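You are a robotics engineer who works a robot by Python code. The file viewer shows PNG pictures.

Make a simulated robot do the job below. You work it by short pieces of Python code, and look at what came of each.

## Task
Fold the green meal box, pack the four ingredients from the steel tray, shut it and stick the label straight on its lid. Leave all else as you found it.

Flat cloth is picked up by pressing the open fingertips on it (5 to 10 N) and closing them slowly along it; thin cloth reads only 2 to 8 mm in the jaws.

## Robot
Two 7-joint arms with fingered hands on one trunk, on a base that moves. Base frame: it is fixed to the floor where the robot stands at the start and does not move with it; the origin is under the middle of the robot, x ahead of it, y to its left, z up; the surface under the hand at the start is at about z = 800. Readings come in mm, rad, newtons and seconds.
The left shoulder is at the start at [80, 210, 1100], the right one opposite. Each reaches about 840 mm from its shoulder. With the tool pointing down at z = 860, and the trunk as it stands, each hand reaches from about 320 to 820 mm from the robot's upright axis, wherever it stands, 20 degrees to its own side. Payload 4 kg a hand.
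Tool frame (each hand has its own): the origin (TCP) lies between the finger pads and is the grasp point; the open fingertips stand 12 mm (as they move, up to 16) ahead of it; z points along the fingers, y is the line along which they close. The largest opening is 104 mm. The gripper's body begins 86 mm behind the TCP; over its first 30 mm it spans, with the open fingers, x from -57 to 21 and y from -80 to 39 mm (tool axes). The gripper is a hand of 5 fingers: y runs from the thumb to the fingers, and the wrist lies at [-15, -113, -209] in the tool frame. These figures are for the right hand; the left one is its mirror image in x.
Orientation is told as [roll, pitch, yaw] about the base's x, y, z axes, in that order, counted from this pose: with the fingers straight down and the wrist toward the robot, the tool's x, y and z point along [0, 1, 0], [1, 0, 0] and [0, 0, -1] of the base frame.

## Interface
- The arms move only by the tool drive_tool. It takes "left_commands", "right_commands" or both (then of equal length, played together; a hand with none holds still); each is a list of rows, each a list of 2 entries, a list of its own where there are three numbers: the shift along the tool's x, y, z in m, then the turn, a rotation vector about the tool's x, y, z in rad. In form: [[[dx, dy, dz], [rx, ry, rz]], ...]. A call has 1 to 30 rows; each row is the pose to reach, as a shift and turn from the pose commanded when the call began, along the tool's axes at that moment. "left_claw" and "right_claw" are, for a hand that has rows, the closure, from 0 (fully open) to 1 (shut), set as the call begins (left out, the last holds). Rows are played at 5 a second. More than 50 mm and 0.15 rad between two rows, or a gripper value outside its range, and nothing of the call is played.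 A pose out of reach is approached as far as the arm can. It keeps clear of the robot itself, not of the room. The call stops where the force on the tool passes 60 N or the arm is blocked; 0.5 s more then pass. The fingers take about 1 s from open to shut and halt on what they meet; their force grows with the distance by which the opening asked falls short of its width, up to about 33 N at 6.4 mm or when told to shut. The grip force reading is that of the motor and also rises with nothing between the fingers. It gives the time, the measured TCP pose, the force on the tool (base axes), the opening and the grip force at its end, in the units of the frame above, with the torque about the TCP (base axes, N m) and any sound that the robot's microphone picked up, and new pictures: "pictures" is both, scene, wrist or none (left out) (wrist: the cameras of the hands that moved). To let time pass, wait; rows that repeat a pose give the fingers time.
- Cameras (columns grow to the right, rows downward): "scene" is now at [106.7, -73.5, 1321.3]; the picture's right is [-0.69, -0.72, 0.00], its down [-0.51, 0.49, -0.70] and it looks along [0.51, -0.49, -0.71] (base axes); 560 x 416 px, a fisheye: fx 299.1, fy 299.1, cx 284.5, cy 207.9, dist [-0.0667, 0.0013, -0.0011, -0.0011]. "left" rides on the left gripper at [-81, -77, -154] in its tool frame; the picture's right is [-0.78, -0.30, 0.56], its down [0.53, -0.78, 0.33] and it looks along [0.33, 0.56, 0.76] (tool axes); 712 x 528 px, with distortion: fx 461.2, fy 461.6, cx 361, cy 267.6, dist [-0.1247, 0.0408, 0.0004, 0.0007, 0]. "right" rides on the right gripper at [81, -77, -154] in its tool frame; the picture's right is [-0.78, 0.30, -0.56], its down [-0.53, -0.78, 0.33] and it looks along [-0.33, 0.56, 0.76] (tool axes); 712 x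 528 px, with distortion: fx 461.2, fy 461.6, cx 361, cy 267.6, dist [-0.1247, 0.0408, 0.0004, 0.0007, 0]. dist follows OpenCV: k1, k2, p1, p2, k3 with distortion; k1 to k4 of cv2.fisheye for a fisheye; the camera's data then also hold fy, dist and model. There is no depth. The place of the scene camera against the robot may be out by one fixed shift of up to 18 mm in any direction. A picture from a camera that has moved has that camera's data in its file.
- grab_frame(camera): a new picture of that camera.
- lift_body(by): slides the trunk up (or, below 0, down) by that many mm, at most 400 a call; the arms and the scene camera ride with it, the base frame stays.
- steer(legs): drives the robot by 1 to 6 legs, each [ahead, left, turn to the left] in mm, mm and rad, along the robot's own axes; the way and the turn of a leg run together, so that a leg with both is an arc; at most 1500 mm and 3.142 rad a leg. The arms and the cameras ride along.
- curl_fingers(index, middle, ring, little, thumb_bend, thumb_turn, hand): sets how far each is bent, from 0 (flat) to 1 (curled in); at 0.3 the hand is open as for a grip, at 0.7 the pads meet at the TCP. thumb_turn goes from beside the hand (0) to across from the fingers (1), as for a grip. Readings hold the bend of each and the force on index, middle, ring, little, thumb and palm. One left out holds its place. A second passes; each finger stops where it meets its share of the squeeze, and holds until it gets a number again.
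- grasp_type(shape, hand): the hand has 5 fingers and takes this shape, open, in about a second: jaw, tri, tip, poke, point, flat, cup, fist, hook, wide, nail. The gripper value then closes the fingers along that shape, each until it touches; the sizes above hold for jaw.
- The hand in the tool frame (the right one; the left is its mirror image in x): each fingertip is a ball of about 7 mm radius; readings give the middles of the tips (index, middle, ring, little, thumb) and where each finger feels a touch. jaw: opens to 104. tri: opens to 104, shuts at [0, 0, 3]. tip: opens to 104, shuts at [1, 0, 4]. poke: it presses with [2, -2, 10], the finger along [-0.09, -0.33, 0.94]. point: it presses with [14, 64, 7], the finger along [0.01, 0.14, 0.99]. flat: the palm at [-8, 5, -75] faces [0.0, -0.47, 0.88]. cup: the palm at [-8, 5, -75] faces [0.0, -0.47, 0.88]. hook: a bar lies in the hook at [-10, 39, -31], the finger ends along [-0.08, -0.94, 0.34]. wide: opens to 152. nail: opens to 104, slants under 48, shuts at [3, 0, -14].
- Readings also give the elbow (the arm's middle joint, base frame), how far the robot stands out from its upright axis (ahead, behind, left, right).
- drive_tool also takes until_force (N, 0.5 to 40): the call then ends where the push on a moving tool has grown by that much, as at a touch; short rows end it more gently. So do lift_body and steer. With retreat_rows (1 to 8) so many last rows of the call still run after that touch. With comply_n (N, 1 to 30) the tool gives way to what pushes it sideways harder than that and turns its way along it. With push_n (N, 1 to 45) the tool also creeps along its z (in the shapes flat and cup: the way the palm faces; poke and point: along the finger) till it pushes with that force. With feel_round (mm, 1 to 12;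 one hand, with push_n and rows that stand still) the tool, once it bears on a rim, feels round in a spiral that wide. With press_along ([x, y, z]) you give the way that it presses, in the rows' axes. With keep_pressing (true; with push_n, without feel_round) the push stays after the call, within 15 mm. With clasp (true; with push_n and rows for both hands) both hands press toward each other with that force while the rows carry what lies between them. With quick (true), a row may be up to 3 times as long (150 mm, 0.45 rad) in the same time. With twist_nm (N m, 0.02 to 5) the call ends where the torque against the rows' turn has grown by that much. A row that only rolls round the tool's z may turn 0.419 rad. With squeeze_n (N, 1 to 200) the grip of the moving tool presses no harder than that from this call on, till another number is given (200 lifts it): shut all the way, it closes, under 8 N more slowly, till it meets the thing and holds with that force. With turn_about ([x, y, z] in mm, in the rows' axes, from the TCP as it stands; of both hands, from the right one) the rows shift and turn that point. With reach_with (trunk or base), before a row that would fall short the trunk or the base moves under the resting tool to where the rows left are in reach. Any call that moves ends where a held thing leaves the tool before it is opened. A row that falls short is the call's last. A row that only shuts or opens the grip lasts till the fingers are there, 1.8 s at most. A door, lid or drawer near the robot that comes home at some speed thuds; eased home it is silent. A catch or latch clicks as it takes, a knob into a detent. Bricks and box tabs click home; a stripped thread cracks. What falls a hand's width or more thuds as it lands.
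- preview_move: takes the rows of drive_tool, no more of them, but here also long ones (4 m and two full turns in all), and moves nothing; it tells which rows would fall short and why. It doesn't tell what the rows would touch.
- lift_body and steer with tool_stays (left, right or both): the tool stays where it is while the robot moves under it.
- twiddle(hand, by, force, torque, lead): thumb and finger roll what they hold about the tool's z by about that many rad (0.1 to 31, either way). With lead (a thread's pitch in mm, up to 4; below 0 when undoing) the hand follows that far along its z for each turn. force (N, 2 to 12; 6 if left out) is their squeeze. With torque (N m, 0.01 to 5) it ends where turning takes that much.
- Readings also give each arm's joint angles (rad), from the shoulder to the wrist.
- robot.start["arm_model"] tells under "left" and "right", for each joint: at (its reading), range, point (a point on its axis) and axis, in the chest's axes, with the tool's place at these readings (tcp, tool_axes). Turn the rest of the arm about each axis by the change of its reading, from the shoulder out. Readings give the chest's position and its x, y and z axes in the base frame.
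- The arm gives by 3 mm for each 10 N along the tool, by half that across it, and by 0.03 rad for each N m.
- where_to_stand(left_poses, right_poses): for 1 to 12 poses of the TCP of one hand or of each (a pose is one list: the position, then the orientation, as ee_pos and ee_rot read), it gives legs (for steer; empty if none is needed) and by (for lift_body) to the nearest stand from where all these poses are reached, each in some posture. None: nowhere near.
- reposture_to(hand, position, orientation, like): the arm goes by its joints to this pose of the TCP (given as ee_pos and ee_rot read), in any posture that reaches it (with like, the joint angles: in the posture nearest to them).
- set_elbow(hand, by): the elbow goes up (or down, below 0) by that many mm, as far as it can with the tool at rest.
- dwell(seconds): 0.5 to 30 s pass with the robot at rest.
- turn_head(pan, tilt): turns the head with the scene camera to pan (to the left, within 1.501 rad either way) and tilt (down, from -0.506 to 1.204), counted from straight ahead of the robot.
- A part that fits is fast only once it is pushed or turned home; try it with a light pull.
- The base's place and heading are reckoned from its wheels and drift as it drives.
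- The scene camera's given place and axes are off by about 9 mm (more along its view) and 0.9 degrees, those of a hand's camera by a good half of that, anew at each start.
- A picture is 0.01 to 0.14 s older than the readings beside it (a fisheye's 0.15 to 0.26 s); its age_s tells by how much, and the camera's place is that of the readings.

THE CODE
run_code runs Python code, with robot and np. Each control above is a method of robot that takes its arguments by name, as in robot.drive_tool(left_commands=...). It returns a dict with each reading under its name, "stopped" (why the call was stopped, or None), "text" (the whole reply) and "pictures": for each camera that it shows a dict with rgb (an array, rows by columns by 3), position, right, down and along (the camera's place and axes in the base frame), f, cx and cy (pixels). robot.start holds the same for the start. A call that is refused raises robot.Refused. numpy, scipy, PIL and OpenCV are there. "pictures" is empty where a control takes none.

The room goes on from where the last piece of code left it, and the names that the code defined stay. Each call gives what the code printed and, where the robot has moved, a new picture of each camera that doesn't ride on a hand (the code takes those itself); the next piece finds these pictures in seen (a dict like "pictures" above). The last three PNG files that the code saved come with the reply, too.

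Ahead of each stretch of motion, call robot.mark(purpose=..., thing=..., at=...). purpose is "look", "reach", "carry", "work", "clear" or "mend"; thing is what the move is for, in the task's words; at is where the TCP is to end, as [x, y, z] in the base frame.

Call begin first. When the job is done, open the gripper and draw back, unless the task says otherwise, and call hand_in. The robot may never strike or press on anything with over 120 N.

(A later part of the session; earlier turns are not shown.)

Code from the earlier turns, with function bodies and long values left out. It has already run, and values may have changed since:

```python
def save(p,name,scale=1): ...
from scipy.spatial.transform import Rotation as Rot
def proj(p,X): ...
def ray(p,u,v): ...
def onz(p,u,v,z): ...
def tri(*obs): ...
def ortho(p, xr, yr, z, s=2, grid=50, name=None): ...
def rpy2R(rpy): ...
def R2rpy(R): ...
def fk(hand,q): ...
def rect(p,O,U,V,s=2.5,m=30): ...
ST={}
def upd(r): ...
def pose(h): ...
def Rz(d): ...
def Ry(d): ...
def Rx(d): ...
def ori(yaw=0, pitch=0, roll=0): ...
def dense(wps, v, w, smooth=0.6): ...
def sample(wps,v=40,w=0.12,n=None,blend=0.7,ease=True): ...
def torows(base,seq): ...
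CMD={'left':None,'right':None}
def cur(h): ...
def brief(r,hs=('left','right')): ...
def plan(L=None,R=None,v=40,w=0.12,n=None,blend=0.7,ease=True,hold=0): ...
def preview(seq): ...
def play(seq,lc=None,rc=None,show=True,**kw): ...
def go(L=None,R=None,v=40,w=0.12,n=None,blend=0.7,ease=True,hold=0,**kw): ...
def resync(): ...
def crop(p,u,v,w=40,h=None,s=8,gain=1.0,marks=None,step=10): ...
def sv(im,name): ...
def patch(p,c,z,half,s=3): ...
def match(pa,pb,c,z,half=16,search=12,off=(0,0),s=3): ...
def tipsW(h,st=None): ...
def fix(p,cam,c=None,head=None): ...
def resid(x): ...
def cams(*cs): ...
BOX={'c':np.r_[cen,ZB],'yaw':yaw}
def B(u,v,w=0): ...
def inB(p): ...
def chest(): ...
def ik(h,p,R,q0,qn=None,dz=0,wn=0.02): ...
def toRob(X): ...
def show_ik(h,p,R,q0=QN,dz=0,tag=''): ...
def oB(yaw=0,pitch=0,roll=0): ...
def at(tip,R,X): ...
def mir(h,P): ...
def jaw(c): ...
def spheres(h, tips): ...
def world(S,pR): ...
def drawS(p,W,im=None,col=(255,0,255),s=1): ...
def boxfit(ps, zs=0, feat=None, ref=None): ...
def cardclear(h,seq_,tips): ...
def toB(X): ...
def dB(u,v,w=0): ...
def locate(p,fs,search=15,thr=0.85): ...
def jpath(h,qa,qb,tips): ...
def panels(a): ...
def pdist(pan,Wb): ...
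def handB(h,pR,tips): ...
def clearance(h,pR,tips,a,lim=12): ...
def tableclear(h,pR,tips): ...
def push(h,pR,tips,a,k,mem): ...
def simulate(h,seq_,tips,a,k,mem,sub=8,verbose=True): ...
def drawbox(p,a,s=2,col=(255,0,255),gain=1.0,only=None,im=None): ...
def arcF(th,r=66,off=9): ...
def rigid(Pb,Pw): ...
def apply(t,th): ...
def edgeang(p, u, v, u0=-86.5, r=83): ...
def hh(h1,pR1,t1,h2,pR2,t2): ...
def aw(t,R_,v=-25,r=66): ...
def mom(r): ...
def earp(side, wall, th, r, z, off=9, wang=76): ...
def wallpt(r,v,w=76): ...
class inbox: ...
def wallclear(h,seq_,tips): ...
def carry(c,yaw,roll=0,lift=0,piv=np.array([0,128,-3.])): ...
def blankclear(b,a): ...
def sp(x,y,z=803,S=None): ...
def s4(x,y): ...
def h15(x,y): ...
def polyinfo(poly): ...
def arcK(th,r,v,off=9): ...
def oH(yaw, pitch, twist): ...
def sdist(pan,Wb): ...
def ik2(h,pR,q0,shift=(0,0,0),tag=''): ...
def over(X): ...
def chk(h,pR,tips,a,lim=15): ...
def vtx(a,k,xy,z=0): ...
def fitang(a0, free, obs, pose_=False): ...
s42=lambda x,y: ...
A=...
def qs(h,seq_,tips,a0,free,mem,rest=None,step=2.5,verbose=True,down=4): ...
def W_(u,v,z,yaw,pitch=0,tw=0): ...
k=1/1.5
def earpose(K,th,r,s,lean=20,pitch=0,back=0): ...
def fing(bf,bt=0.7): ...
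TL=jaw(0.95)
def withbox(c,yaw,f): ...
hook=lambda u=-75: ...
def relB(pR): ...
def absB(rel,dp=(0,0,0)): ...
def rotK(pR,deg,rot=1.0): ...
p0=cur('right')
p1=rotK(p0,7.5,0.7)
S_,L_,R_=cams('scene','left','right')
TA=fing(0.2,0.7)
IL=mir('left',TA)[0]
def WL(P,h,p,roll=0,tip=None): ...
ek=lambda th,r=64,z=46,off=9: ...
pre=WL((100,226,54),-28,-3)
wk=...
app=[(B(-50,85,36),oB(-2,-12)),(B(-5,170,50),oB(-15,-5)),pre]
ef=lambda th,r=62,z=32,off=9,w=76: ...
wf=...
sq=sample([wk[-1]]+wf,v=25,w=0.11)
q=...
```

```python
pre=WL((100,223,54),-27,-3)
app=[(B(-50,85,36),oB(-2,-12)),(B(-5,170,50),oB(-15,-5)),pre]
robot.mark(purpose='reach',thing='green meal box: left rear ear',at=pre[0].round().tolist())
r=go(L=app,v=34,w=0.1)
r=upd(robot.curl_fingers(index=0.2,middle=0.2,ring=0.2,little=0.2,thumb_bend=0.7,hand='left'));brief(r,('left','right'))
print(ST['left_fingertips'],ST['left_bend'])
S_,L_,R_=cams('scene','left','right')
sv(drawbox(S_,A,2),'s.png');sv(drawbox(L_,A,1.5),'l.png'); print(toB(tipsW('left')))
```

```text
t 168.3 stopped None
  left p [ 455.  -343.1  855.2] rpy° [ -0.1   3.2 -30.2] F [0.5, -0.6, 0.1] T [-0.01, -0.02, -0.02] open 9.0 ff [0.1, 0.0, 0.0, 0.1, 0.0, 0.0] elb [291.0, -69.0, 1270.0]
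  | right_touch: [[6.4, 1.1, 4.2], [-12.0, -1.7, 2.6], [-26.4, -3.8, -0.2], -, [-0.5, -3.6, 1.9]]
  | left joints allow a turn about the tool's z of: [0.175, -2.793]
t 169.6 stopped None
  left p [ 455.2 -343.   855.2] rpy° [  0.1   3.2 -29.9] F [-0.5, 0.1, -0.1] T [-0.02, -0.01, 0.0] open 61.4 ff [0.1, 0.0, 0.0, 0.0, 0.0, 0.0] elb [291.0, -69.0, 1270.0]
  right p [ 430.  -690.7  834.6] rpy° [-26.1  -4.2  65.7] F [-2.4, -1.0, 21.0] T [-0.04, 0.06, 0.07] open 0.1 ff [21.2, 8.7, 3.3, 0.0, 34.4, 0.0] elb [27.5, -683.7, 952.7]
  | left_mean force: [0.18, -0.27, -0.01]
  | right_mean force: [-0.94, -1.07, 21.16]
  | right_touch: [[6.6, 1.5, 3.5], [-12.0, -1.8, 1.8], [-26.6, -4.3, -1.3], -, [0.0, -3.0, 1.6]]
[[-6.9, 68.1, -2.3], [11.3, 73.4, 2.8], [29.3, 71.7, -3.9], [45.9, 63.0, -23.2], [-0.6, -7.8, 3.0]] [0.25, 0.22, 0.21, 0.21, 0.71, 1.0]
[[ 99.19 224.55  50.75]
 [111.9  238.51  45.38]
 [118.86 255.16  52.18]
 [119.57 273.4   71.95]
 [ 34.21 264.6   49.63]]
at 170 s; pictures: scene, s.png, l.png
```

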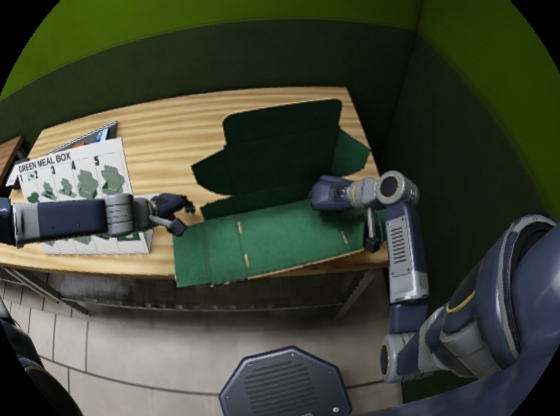

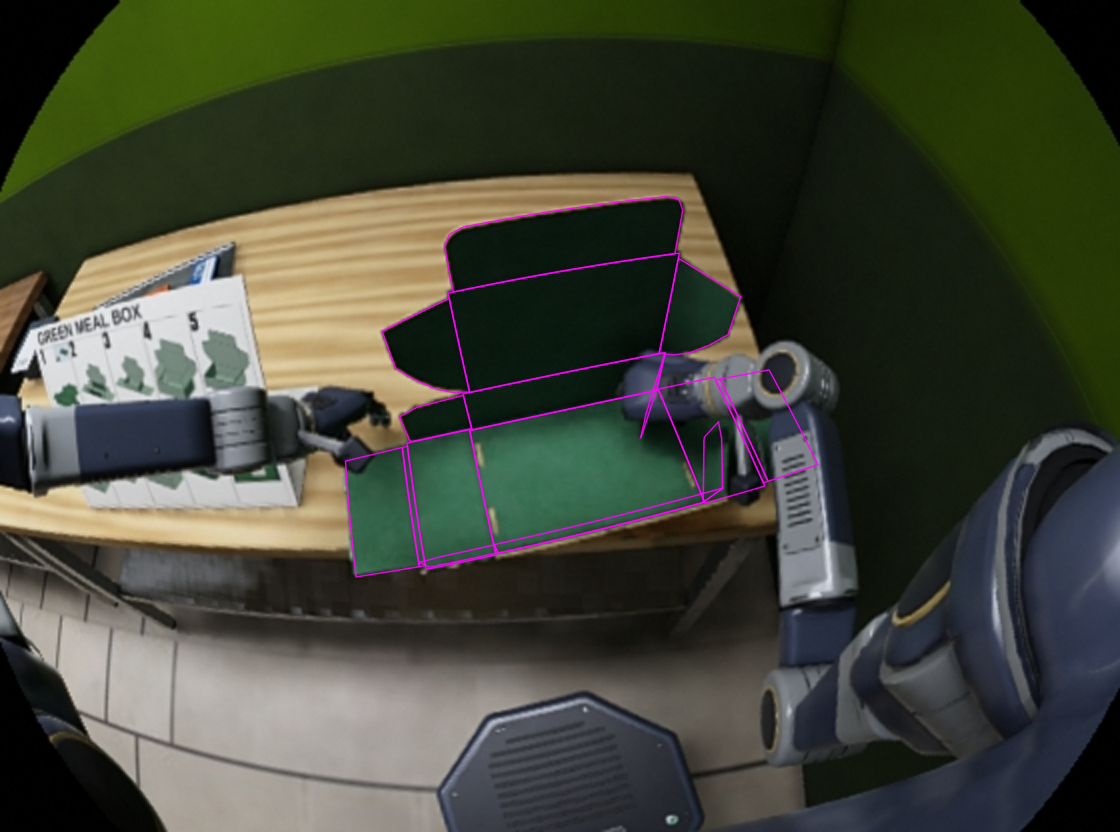

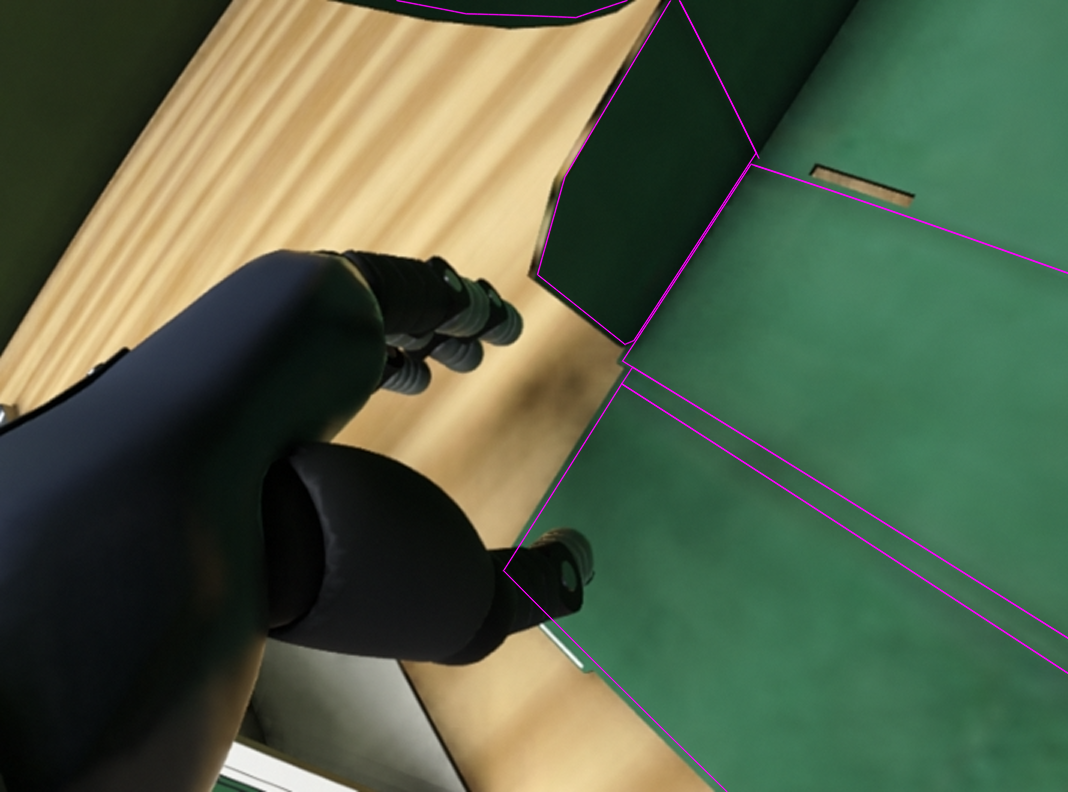

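```python
TA=mir('left',np.array(ST['left_fingertips']));IL=mir('left',TA)[0]
wk=[WL((103,192,46),-35,-5),WL(ek(30),-42,-3),WL(ek(60),-48,0),WL(ek(90),-48,3),WL(ek(120,66),-40,8),WL(ek(146,68),-22,12),WL(ek(161,70,off=9),-5,15)]
sq=plan(L=wk,v=20,w=0.1)
a=qs('left',[cur('left')]+sq['left'],TA,A,['eKL','dL'],['eKL','dL'],verbose=False);print(a,chk('left',sq['left'][-1],TA,a))
preview(sq)
robot.mark(purpose='work',thing='green meal box: left rear ear',at=wk[-1][0].round().tolist())
r=play(sq);brief(r,('right',))
S_,L_,R_=cams('scene','left','right')
sv(drawbox(S_,a,2),'s.png');sv(drawbox(L_,a,1.5,gain=1.5),'l.png');sv(drawbox(R_,a,1.5,gain=1.5),'r.png'); print(toB(tipsW('left')))
```

```text
{'F': 75, 'eFR': 71.6, 'dR': 36.5, 'K': 92, 'lid': 0, 'eKR': 124, 'eKL': np.float64(165.61315519961425), 'dL': np.float64(0.012458585760044874)} ((17.2, 'T1.0'), 476, {'base': (13.7, 'T1.0'), 'K': (11.6, 'M1.0'), 'eKL': (-0.4, 'M1.0')})
every row is in reach
left fingertips at the last pose, as now bent (base frame): [[461.0, -543.0, 847.0], [469.0, -526.0, 844.0], [469.0, -508.0, 850.0], [458.0, -489.0, 866.0], [390.0, -526.0, 823.0]]
t 174.0 stopped None
  left p [ 396.3 -528.   827.2] rpy° [  0.2 -14.7  -8.3] F [-0.9, 0.1, -0.2] T [0.0, -0.01, 0.01] open 67.0 ff [0.5, 0.2, 0.0, 0.1, 0.0, 0.0] elb [203.2, -190.3, 1006.6]
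  | left_touch: [[-11.6, 80.9, -1.9], -, -, -, -]
  | right_touch: [[6.3, 3.3, 4.1], [-13.1, -1.6, 1.2], [-25.2, -5.4, -2.5], -, [0.2, -2.3, 2.6]]
  | left joints allow a turn about the tool's z of: [1.571, -2.094]
t 174.0 stopped None
  right p [ 430.5 -692.4  833.9] rpy° [-26.4  -4.4  65.4] F [1.0, -4.6, 22.1] T [0.05, -0.03, -0.03] open 0.1 ff [23.2, 7.5, 1.8, 0.1, 33.3, 0.0] elb [29.7, -684.9, 958.4]
  | left_touch: [[-11.6, 80.9, -1.9], -, -, -, -]
  | right_touch: [[6.3, 3.3, 4.1], [-13.1, -1.6, 1.2], [-25.2, -5.4, -2.5], -, [0.2, -2.3, 2.6]]
  | left joints allow a turn about the tool's z of: [1.571, -2.094]
[[ 61.51  58.84  46.04]
 [ 68.41  78.1   42.39]
 [ 64.64  95.7   47.57]
 [ 53.51 114.03  64.76]
 [-14.38  73.75  19.32]]
at 174 s; pictures: scene, s.png, l.png, r.png
```

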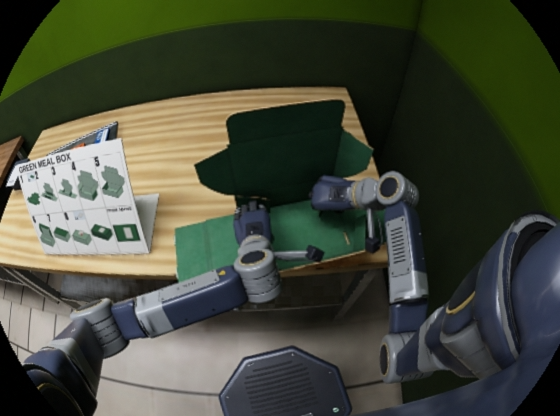

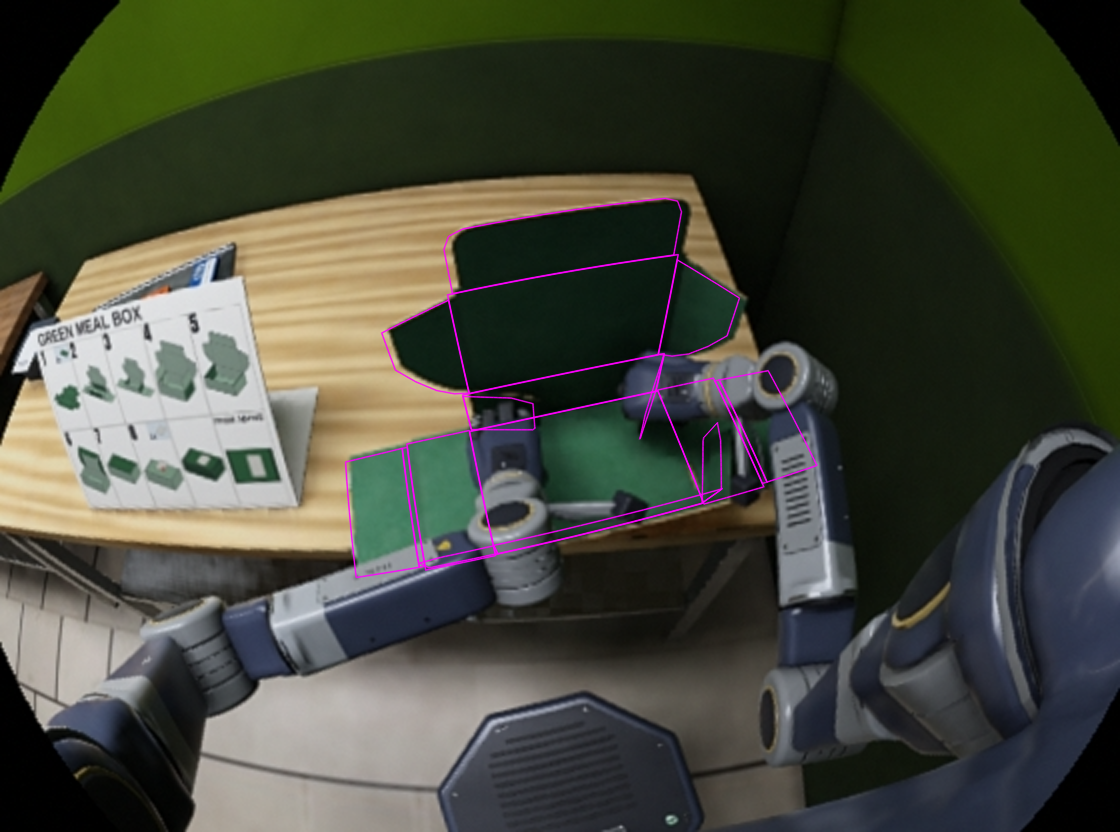

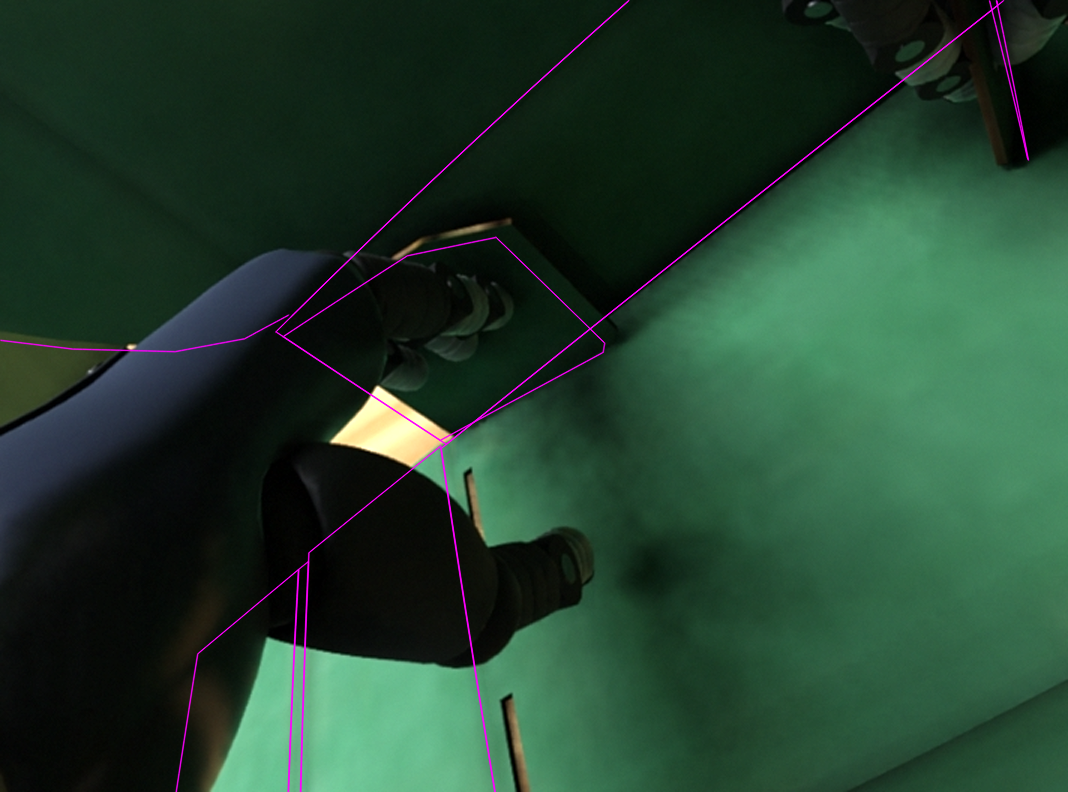

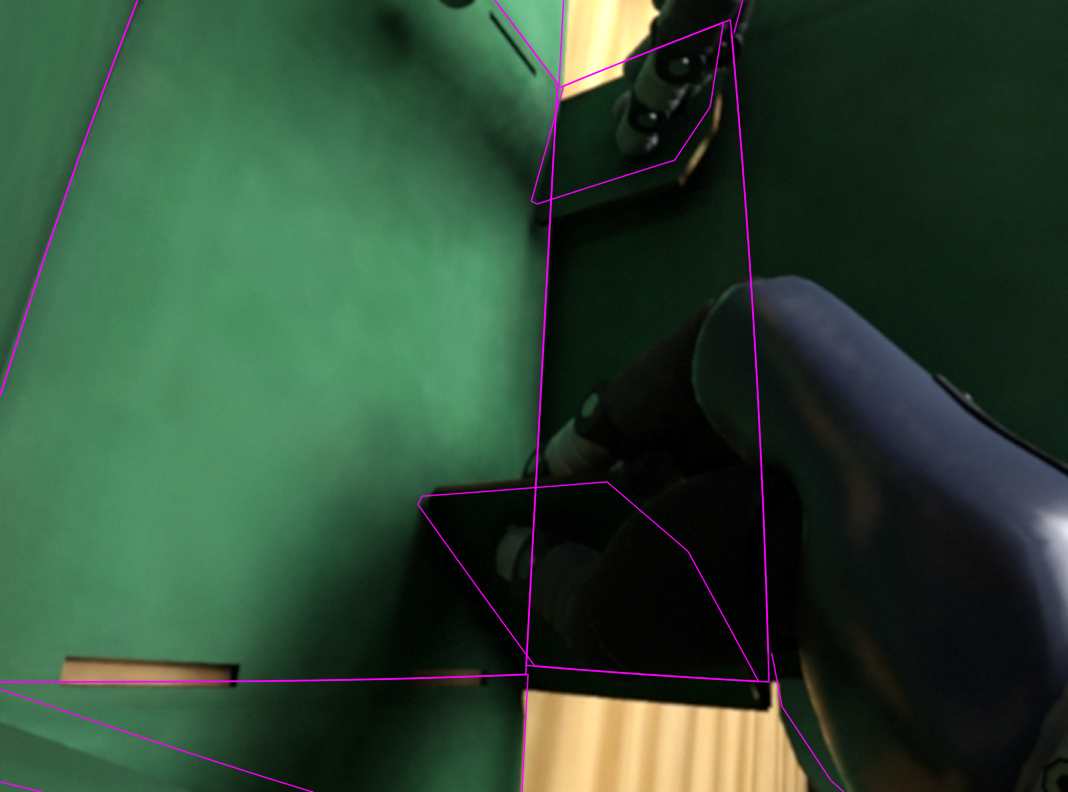

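```python
a=fitang(dict(A,eKL=168),['eKL','eKR'],[(R_,'base',(-46,-121.5),150*k,672*k),(R_,'base',(46,121.5),513*k,43*k),(L_,'base',(86.5,125),452*k,437*k),(L_,'base',(61,121.5),468*k,471*k),(L_,'base',(-31,121.5),506*k,697*k),(L_,'eKL',(64.5,82),510*k,221*k),(R_,'eKL',(64.5,82),682*k,182*k),(L_,'eKR',(7,-82),1003*k,163*k),(R_,'base',(86.5,-128),522*k,692*k)],pose_=True)
print(BOX);A.update(a)
sv(drawbox(L_,a,1.5,gain=1.5),'l.png');sv(drawbox(R_,a,1.5,gain=1.5),'r.png')
wf=[WL((40,66,72),-8,8),WL((0,110,108),-15,0),WL((-100,170,112),-22,0),WL((-140,185,90),-25,5),WL((-128,186,42),-28,8),WL((-100,186,36),-32,8),WL(ef(30,z=34,w=90),-48,5),WL(ef(60,z=32,w=87),-63,3),WL(ef(90,z=32,w=80),-78,2),WL(ef(120,z=32,w=72),-88,2),WL(ef(150,z=32,w=66),-95,2)]
sq=plan(L=wf,v=25,w=0.11)
a=qs('left',[cur('left')]+sq['left'],TA,A,['eKL','F','eFL'],['eKL','F','eFL'],rest={'eKL':85,'F':75},down=8)
```

```text
{'eKL': 168.6, 'eKR': 131.5} [-1.06 -3.86 -1.35] res [ 0.9 -7.6 -1.3  0.8  2.4 -3.5  0.7  0.5  0.8  3.6 -0.7 -3.4 -1.9 -0.5 -0.2 -1.4 -2.6  0.1]
{'c': array([ 398.94, -605.86,  803.  ]), 'yaw': np.float64(-4.34969212557494)}
1 {'eKL': 158, 'F': 74, 'eFL': 0} {'eKL': (-0.3, 'M1.0')} tab 28.2 wall 479 card 229.8
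2 {'eKL': 149, 'F': 74, 'eFL': 0} {'eKL': (-0.2, 'I1.0')} tab 48.8 wall 487 card 223.2
3 {'eKL': 131, 'F': 74, 'eFL': 0} {'eKL': (-0.2, 'M1.0')} tab 65.0 wall 502 card 207.9
4 {'eKL': 84, 'F': 74, 'eFL': 0} {} tab 79.1 wall 519 card 200.4
5 {'eKL': 84, 'F': 74, 'eFL': 0} {} tab 92.4 wall 536 card 185.7
6 {'eKL': 84, 'F': 74, 'eFL': 0} {} tab 99.7 wall 550 card 172.9
7 {'eKL': 84, 'F': 74, 'eFL': 0} {} tab 100.7 wall 563 card 163.9
8 {'eKL': 84, 'F': 74, 'eFL': 0} {} tab 101.5 wall 575 card 158.3
9 {'eKL': 84, 'F': 74, 'eFL': 0} {} tab 102.4 wall 588 card 154.4
10 {'eKL': 84, 'F': 74, 'eFL': 0} {} tab 103.6 wall 601 card 150.4
11 {'eKL': 84, 'F': 74, 'eFL': 0} {} tab 102.8 wall 611 card 147.8
12 {'eKL': 84, 'F': 74, 'eFL': 0} {} tab 100.5 wall 621 card 146.8
13 {'eKL': 84, 'F': 74, 'eFL': 0} {} tab 89.8 wall 629 card 143.1
14 {'eKL': 84, 'F': 74, 'eFL': 0} {'eFL': (3.7, 'R1.0')} tab 70.5 wall 636 card 139.6
15 {'eKL': 84, 'F': 76, 'eFL': 2} {'eFL': (-0.0, 'M0.8')} tab 51.5 wall 645 card 133.4
16 {'eKL': 84, 'F': 81, 'eFL': 12} {'eFL': (-0.1, 'M0.9')} tab 35.5 wall 660 card 124.6
17 {'eKL': 84, 'F': 83, 'eFL': 24} {'eFL': (-0.1, 'M0.9')} tab 27.9 wall 678 card 116.7
18 {'eKL': 84, 'F': 84, 'eFL': 34} {'eFL': (-0.2, 'M0.9')} tab 26.4 wall 687 card 104.1
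19 {'eKL': 84, 'F': 83, 'eFL': 44} {'eFL': (-0.2, 'M0.9')} tab 25.5 wall 685 card 100.6
20 {'eKL': 84, 'F': 81, 'eFL': 55} {'eFL': (-0.2, 'M0.9')} tab 24.7 wall 680 card 96.1
21 {'eKL': 84, 'F': 79, 'eFL': 65} {'eFL': (-0.2, 'M0.9')} tab 22.2 wall 673 card 89.7
22 {'eKL': 84, 'F': 77, 'eFL': 75} {'eFL': (-0.2, 'M0.9')} tab 19.2 wall 663 card 85.3
23 {'eKL': 84, 'F': 75, 'eFL': 85} {'eFL': (-0.2, 'M0.9')} tab 19.7 wall 652 card 86.1
24 {'eKL': 94, 'F': 74, 'eFL': 98} {'eFL': (-0.2, 'M1.0'), 'eKL': (-0.0, 'R1.0')} tab 20.0 wall 637 card 76.3
25 {'eKL': 107, 'F': 71, 'eFL': 116} {'eFL': (-0.3, 'I1.0'), 'eKL': (-0.1, 'R1.0')} tab 20.1 wall 616 card 73.6
26 {'eKL': 117, 'F': 68, 'eFL': 138} {'eFL': (-0.3, 'I1.0'), 'eKL': (-0.1, 'L1.0')} tab 20.1 wall 592 card 74.2
27 {'eKL': 84, 'F': 66, 'eFL': 149} {'eFL': (-0.3, 'I1.0')} tab 20.1 wall 579 card 73.2
at 174 s; pictures: l.png, r.png
```

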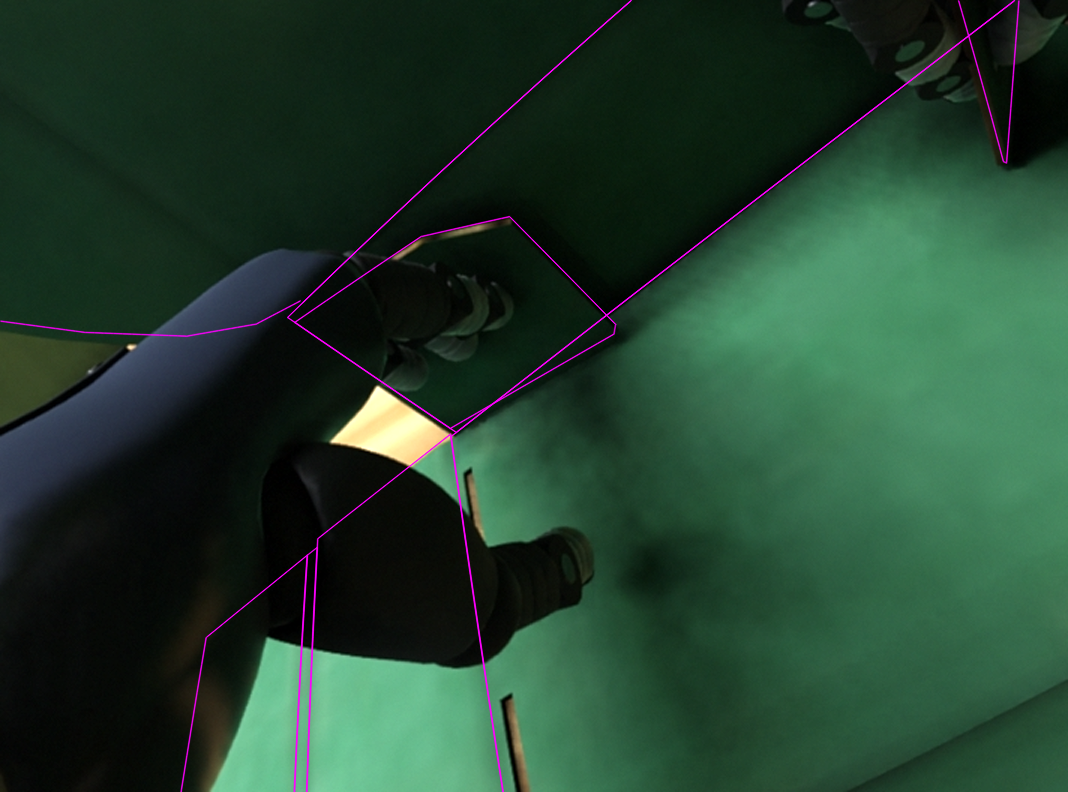

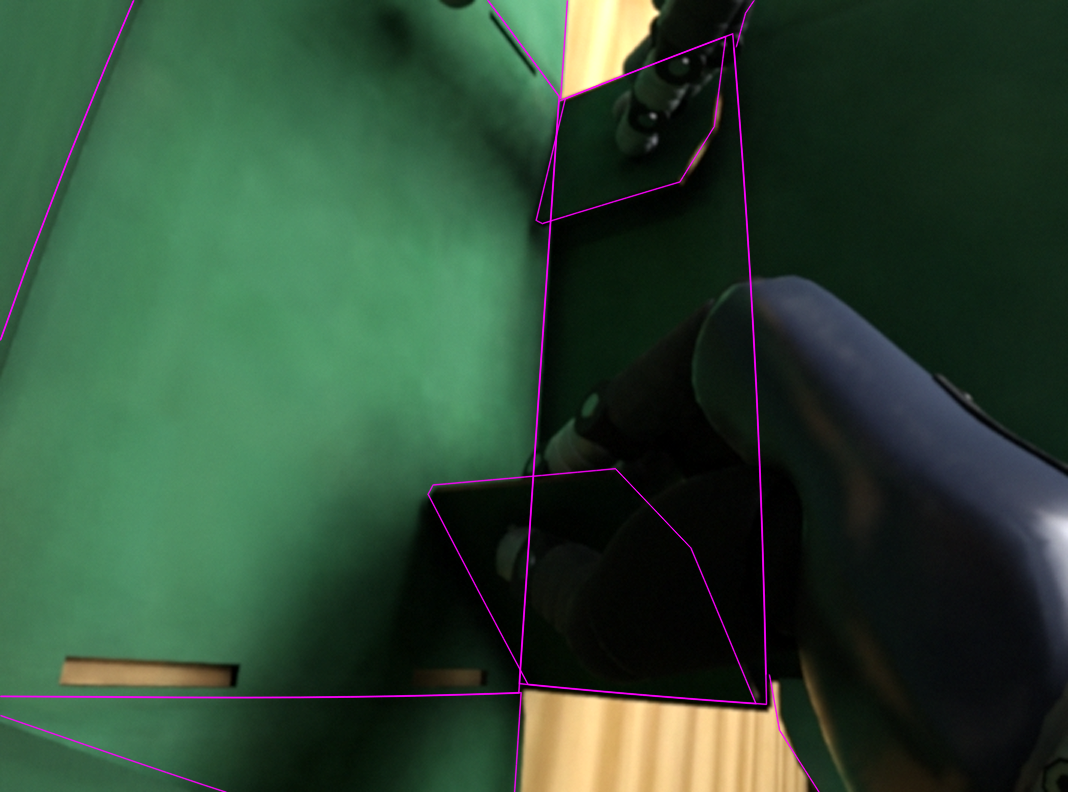

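```python
wf0=[WL((40,66,72),-8,8),WL((0,110,108),-15,0),WL((-100,170,112),-22,0),WL((-142,180,92),-25,5),WL((-134,178,46),-28,8)]
robot.mark(purpose='reach',thing='green meal box: left front ear',at=wf0[-1][0].round().tolist())
sq=plan(L=wf0,v=34,w=0.11);print([chk('left',s,TA,dict(A,eKL=85),6)[2] for s in sq['left']]);preview(sq)
r=play(sq);brief(r,('right',))
S_,L_,R_=cams('scene','left','right')
a=dict(A,eKL=85)
sv(drawbox(S_,a,2),'s.png');sv(drawbox(L_,a,1.5,gain=1.5),'l.png');sv(drawbox(R_,a,1.5,gain=1.5),'r.png'); print(toB(tipsW('left')))
```

```text
[{'eKL': (-0.3, 'L1.0')}, {}, {}, {}, {}, {}, {}, {}, {}, {}, {'eFL': (5.5, 'R1.0')}, {'eFL': (5.2, 'R0.9')}]
every row is in reach
left fingertips at the last pose, as now bent (base frame): [[284.0, -422.0, 851.0], [297.0, -408.0, 847.0], [302.0, -390.0, 852.0], [303.0, -370.0, 870.0], [220.0, -372.0, 833.0]]
  ! left off by [ 3.9  2.3 13.3]
t 177.7 stopped None
  left p [ 229.7 -374.2  850.5] rpy° [  0.8 -11.6 -31.4] F [-4.7, 6.3, 19.1] T [-0.84, -1.77, 0.38] open 76.3 ff [0.0, 21.5, 0.1, 0.1, 0.1, 0.0] elb [-186.7, -232.7, 1059.6]
  | left_touch: [-, [12.1, 89.7, -2.6], -, -, -]
  | right_touch: [[6.2, 2.6, 4.0], [-12.1, -2.4, 1.0], [-25.7, -5.6, -1.8], -, [0.2, -2.2, 2.8]]
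  | left joints allow a turn about the tool's z of: [1.745, -0.175]
t 177.7 stopped None
  right p [ 430.1 -692.5  833.8] rpy° [-26.8  -4.4  65.4] F [5.8, -4.2, 23.3] T [-0.02, 0.03, -0.02] open 0.1 ff [23.6, 7.9, 2.0, 0.1, 32.2, 0.0] elb [25.8, -683.8, 956.4]
  | left_touch: [-, [12.1, 89.7, -2.6], -, -, -]
  | right_touch: [[6.2, 2.6, 4.0], [-12.1, -2.4, 1.0], [-25.7, -5.6, -1.8], -, [0.2, -2.2, 2.8]]
  | left joints allow a turn about the tool's z of: [1.745, -0.175]
[[-119.69  174.76   74.48]
 [-103.87  191.44   72.15]
 [-110.17  211.3    67.41]
 [-113.01  231.86   85.43]
 [-192.87  219.75   42.66]]
at 178 s; pictures: scene, s.png, l.png, r.png
```

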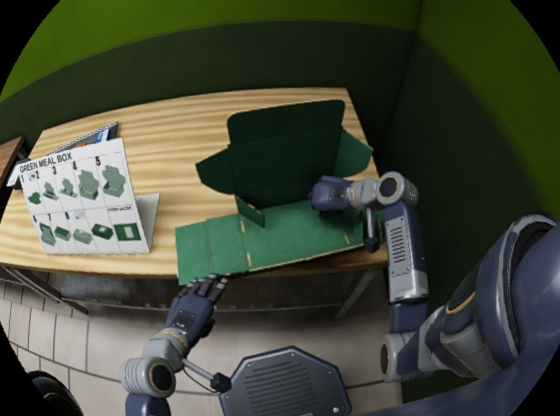

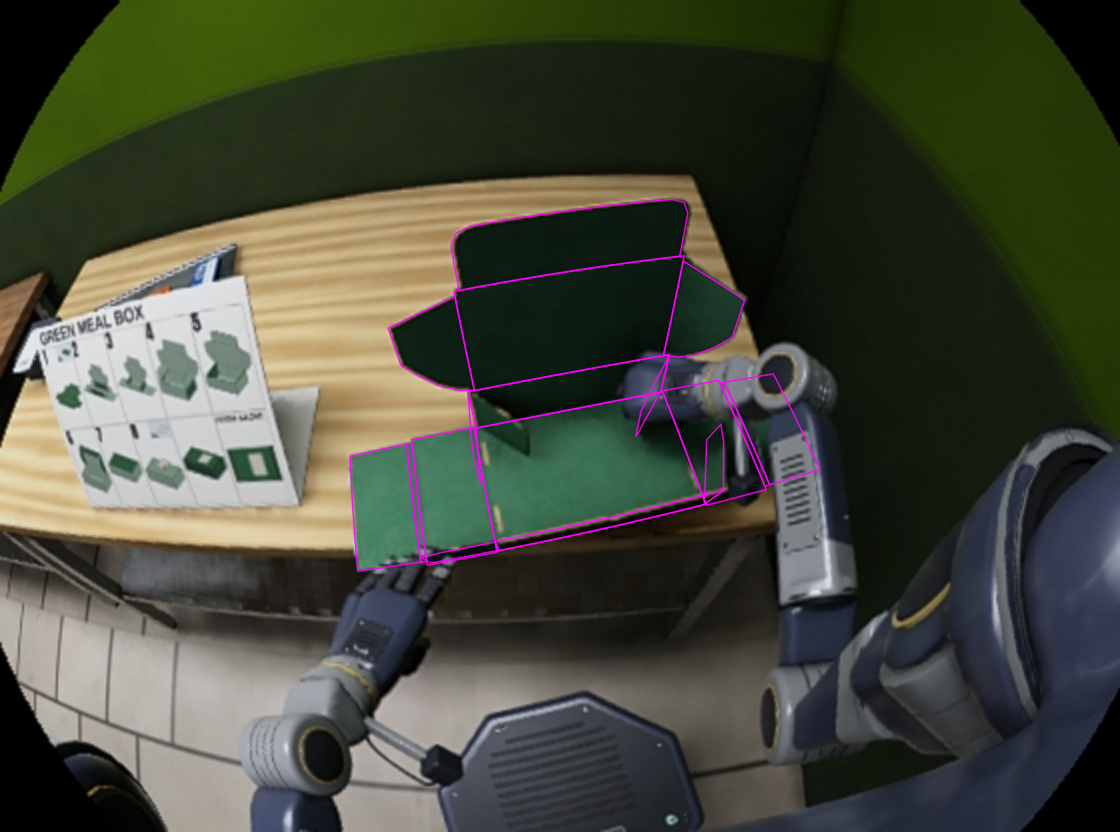

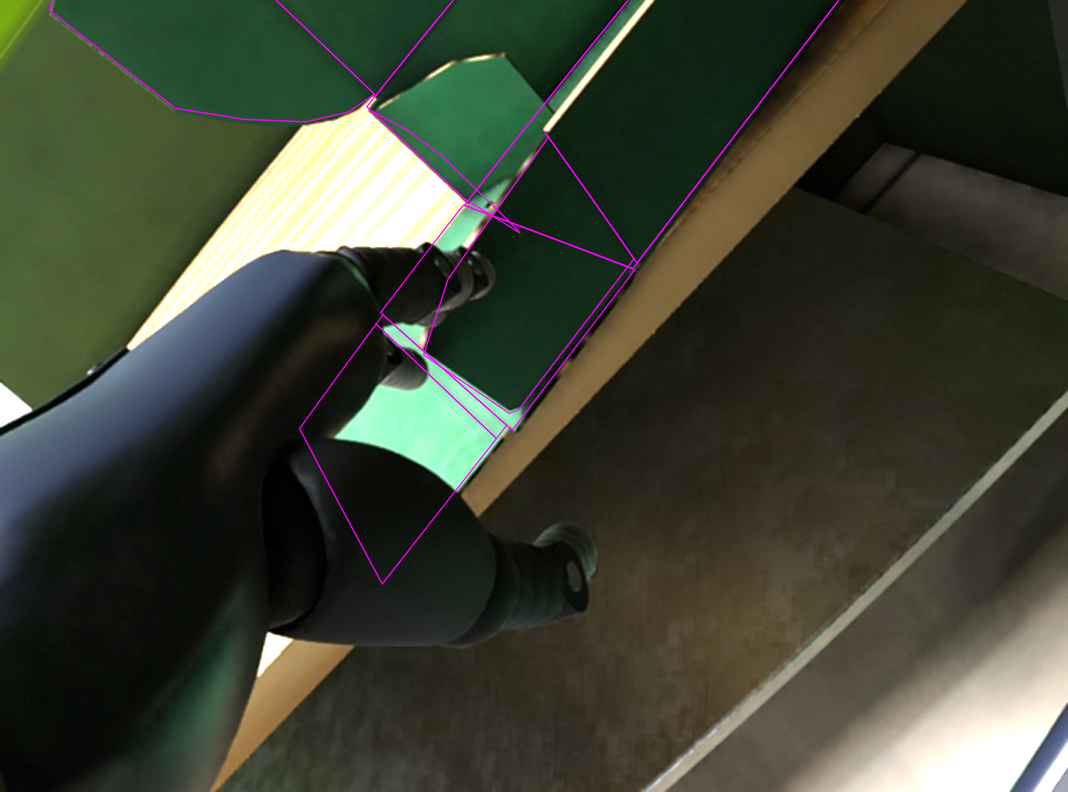

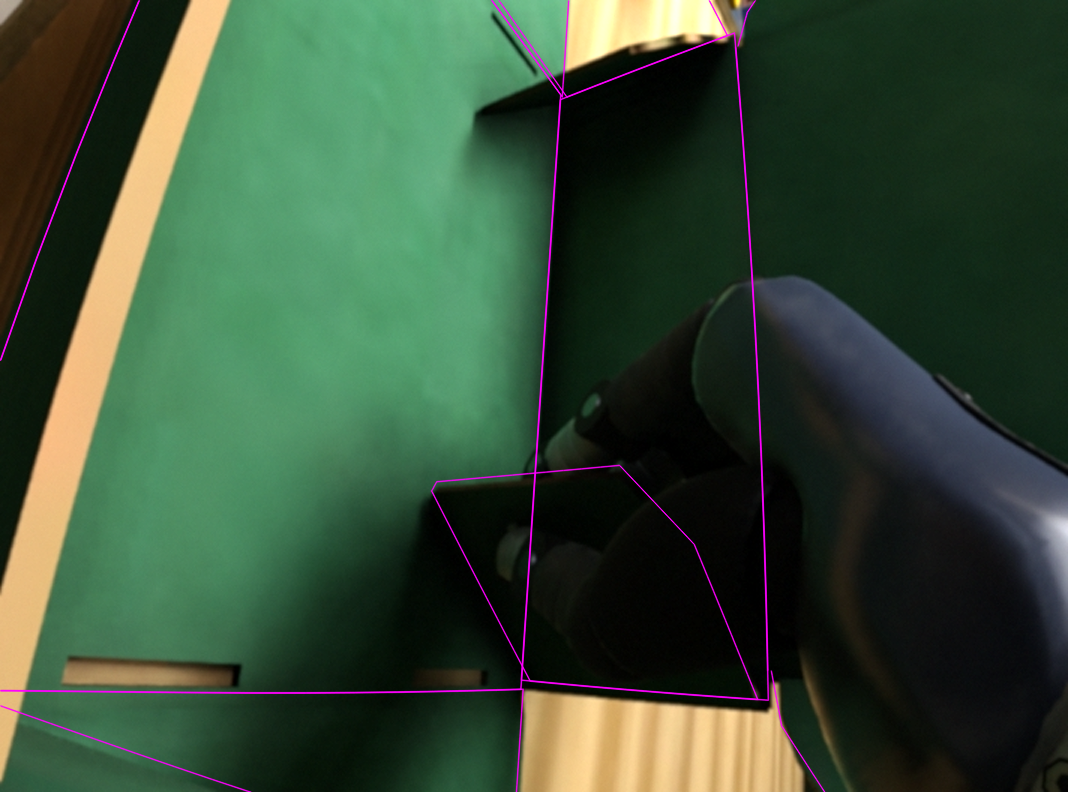

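```python
pr=pose('right');CMD['right']=(pr[0]-[0,0,7],pr[1])
p1=rotK(pr,-4,0.7)
robot.mark(purpose='mend',thing='green meal box: left rear ear',at=p1[0].round().tolist())
r=go(R=[p1],n=2);brief(r,('left',))
S_,L_,R_=cams('scene','left','right')
a=dict(A,eKL=85,K=88)
sv(drawbox(L_,a,1.5,gain=1.5),'l.png');sv(drawbox(R_,a,1.5,gain=1.5),'r.png')
```

```text
t 178.7 stopped None
  right p [ 431.2 -692.1  835.6] rpy° [-23.5  -3.2  65.4] F [2.0, -3.2, 5.1] T [0.04, -0.05, -0.04] open 0.1 ff [20.5, 6.6, 1.4, 0.1, 29.7, 0.0] elb [30.9, -699.3, 956.4]
  | left_touch: [-, [11.2, 91.8, -3.2], -, -, -]
  | right_touch: [[6.0, 2.8, 4.3], [-13.1, -3.2, 1.1], [-25.2, -7.9, -1.7], -, [0.4, -2.3, 2.1]]
  | right joints allow a turn about the tool's z of: [1.92, -3.665]
t 178.7 stopped None
  left p [ 231.  -372.8  849.1] rpy° [  0.8 -11.7 -31. ] F [-3.8, 6.4, 19.2] T [-0.83, -1.61, 0.41] open 76.2 ff [0.1, 20.2, 0.0, 0.0, 0.0, 0.1] elb [-187.3, -237.1, 1064.3]
  | left_touch: [-, [11.2, 91.8, -3.2], -, -, -]
  | right_touch: [[6.0, 2.8, 4.3], [-13.1, -3.2, 1.1], [-25.2, -7.9, -1.7], -, [0.4, -2.3, 2.1]]
  | right joints allow a turn about the tool's z of: [1.92, -3.665]
at 179 s; pictures: scene, l.png, r.png
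```

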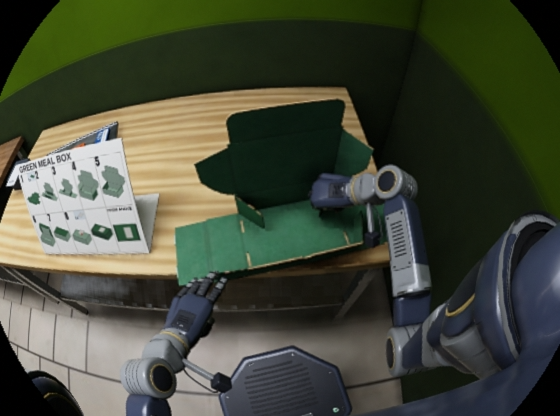

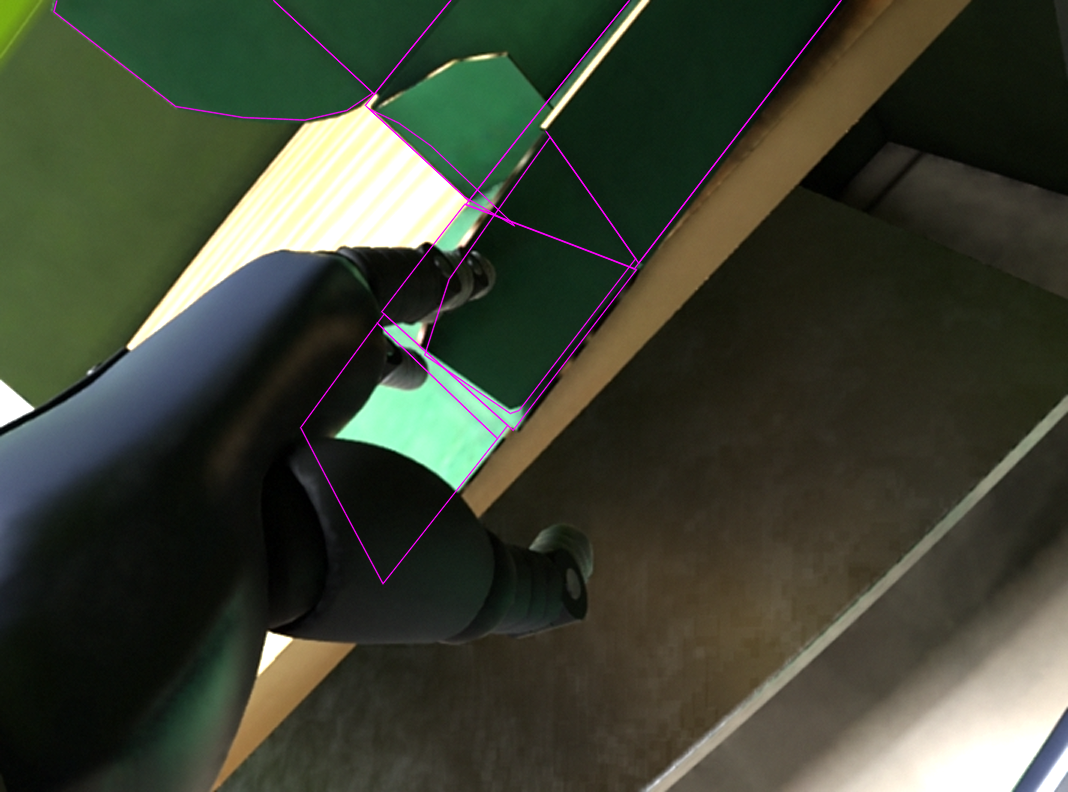

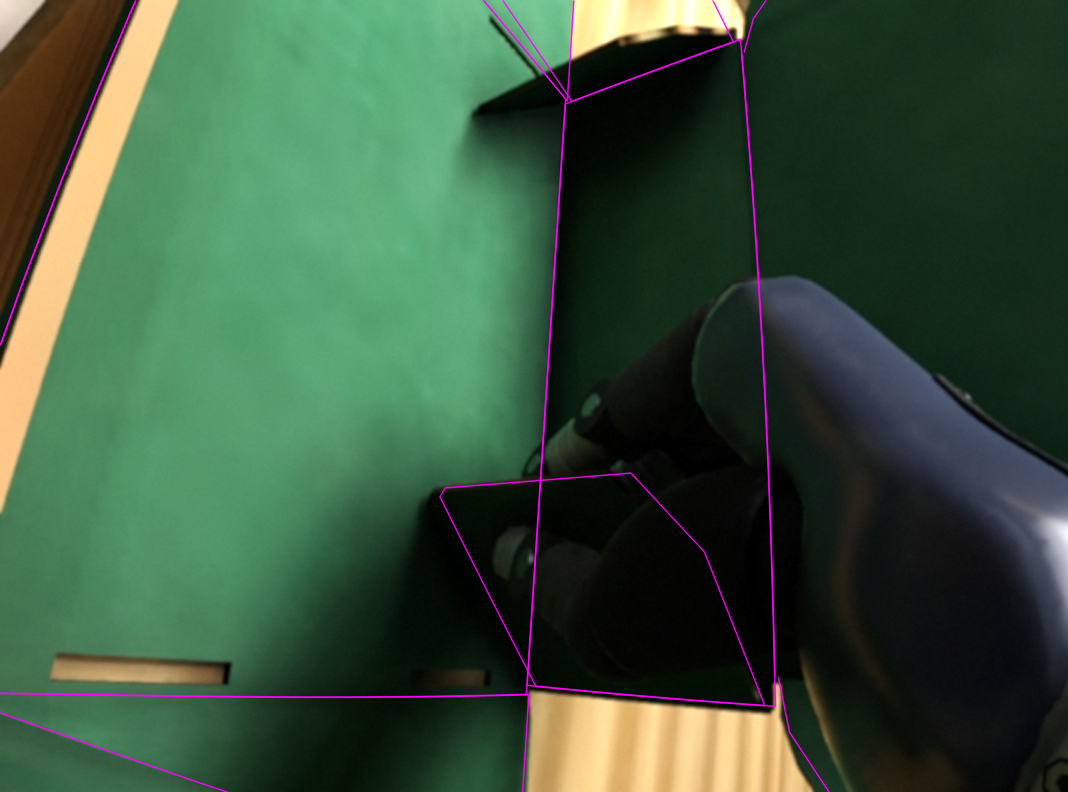

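```python
p1=rotK(cur('right'),-5,0.7)
r=go(R=[p1],n=2);brief(r,('left',))
S_,L_,R_=cams('scene','left','right')
a=dict(A,eKL=85,K=87)
sv(drawbox(L_,a,1.5,gain=1.5),'l.png');sv(drawbox(R_,a,1.5,gain=1.5),'r.png')
```

```text
t 179.6 stopped None
  right p [ 435.5 -691.3  838.9] rpy° [-20.3  -1.9  65.1] F [-0.2, -0.9, 3.8] T [-0.01, -0.07, -0.06] open 0.1 ff [19.0, 8.1, 0.4, 0.0, 28.5, 0.1] elb [44.7, -718.6, 961.1]
  | left_touch: [-, [12.9, 91.9, -4.6], -, -, -]
  | right_touch: [[7.2, 3.0, 3.8], [-7.6, -3.1, 1.8], [-25.3, -8.6, -2.8], -, [1.9, -1.7, 2.3]]
  | right joints allow a turn about the tool's z of: [1.92, -3.491]
t 179.6 stopped None
  left p [ 230.9 -372.5  848.7] rpy° [  0.8 -11.6 -31. ] F [-2.6, 7.6, 18.9] T [-0.81, -1.6, 0.47] open 75.8 ff [0.1, 19.8, 0.1, 0.0, 0.0, 0.1] elb [-187.3, -237.1, 1064.3]
  | left_touch: [-, [12.9, 91.9, -4.6], -, -, -]
  | right_touch: [[7.2, 3.0, 3.8], [-7.6, -3.1, 1.8], [-25.3, -8.6, -2.8], -, [1.9, -1.7, 2.3]]
  | right joints allow a turn about the tool's z of: [1.92, -3.491]
at 180 s; pictures: scene, l.png, r.png
```

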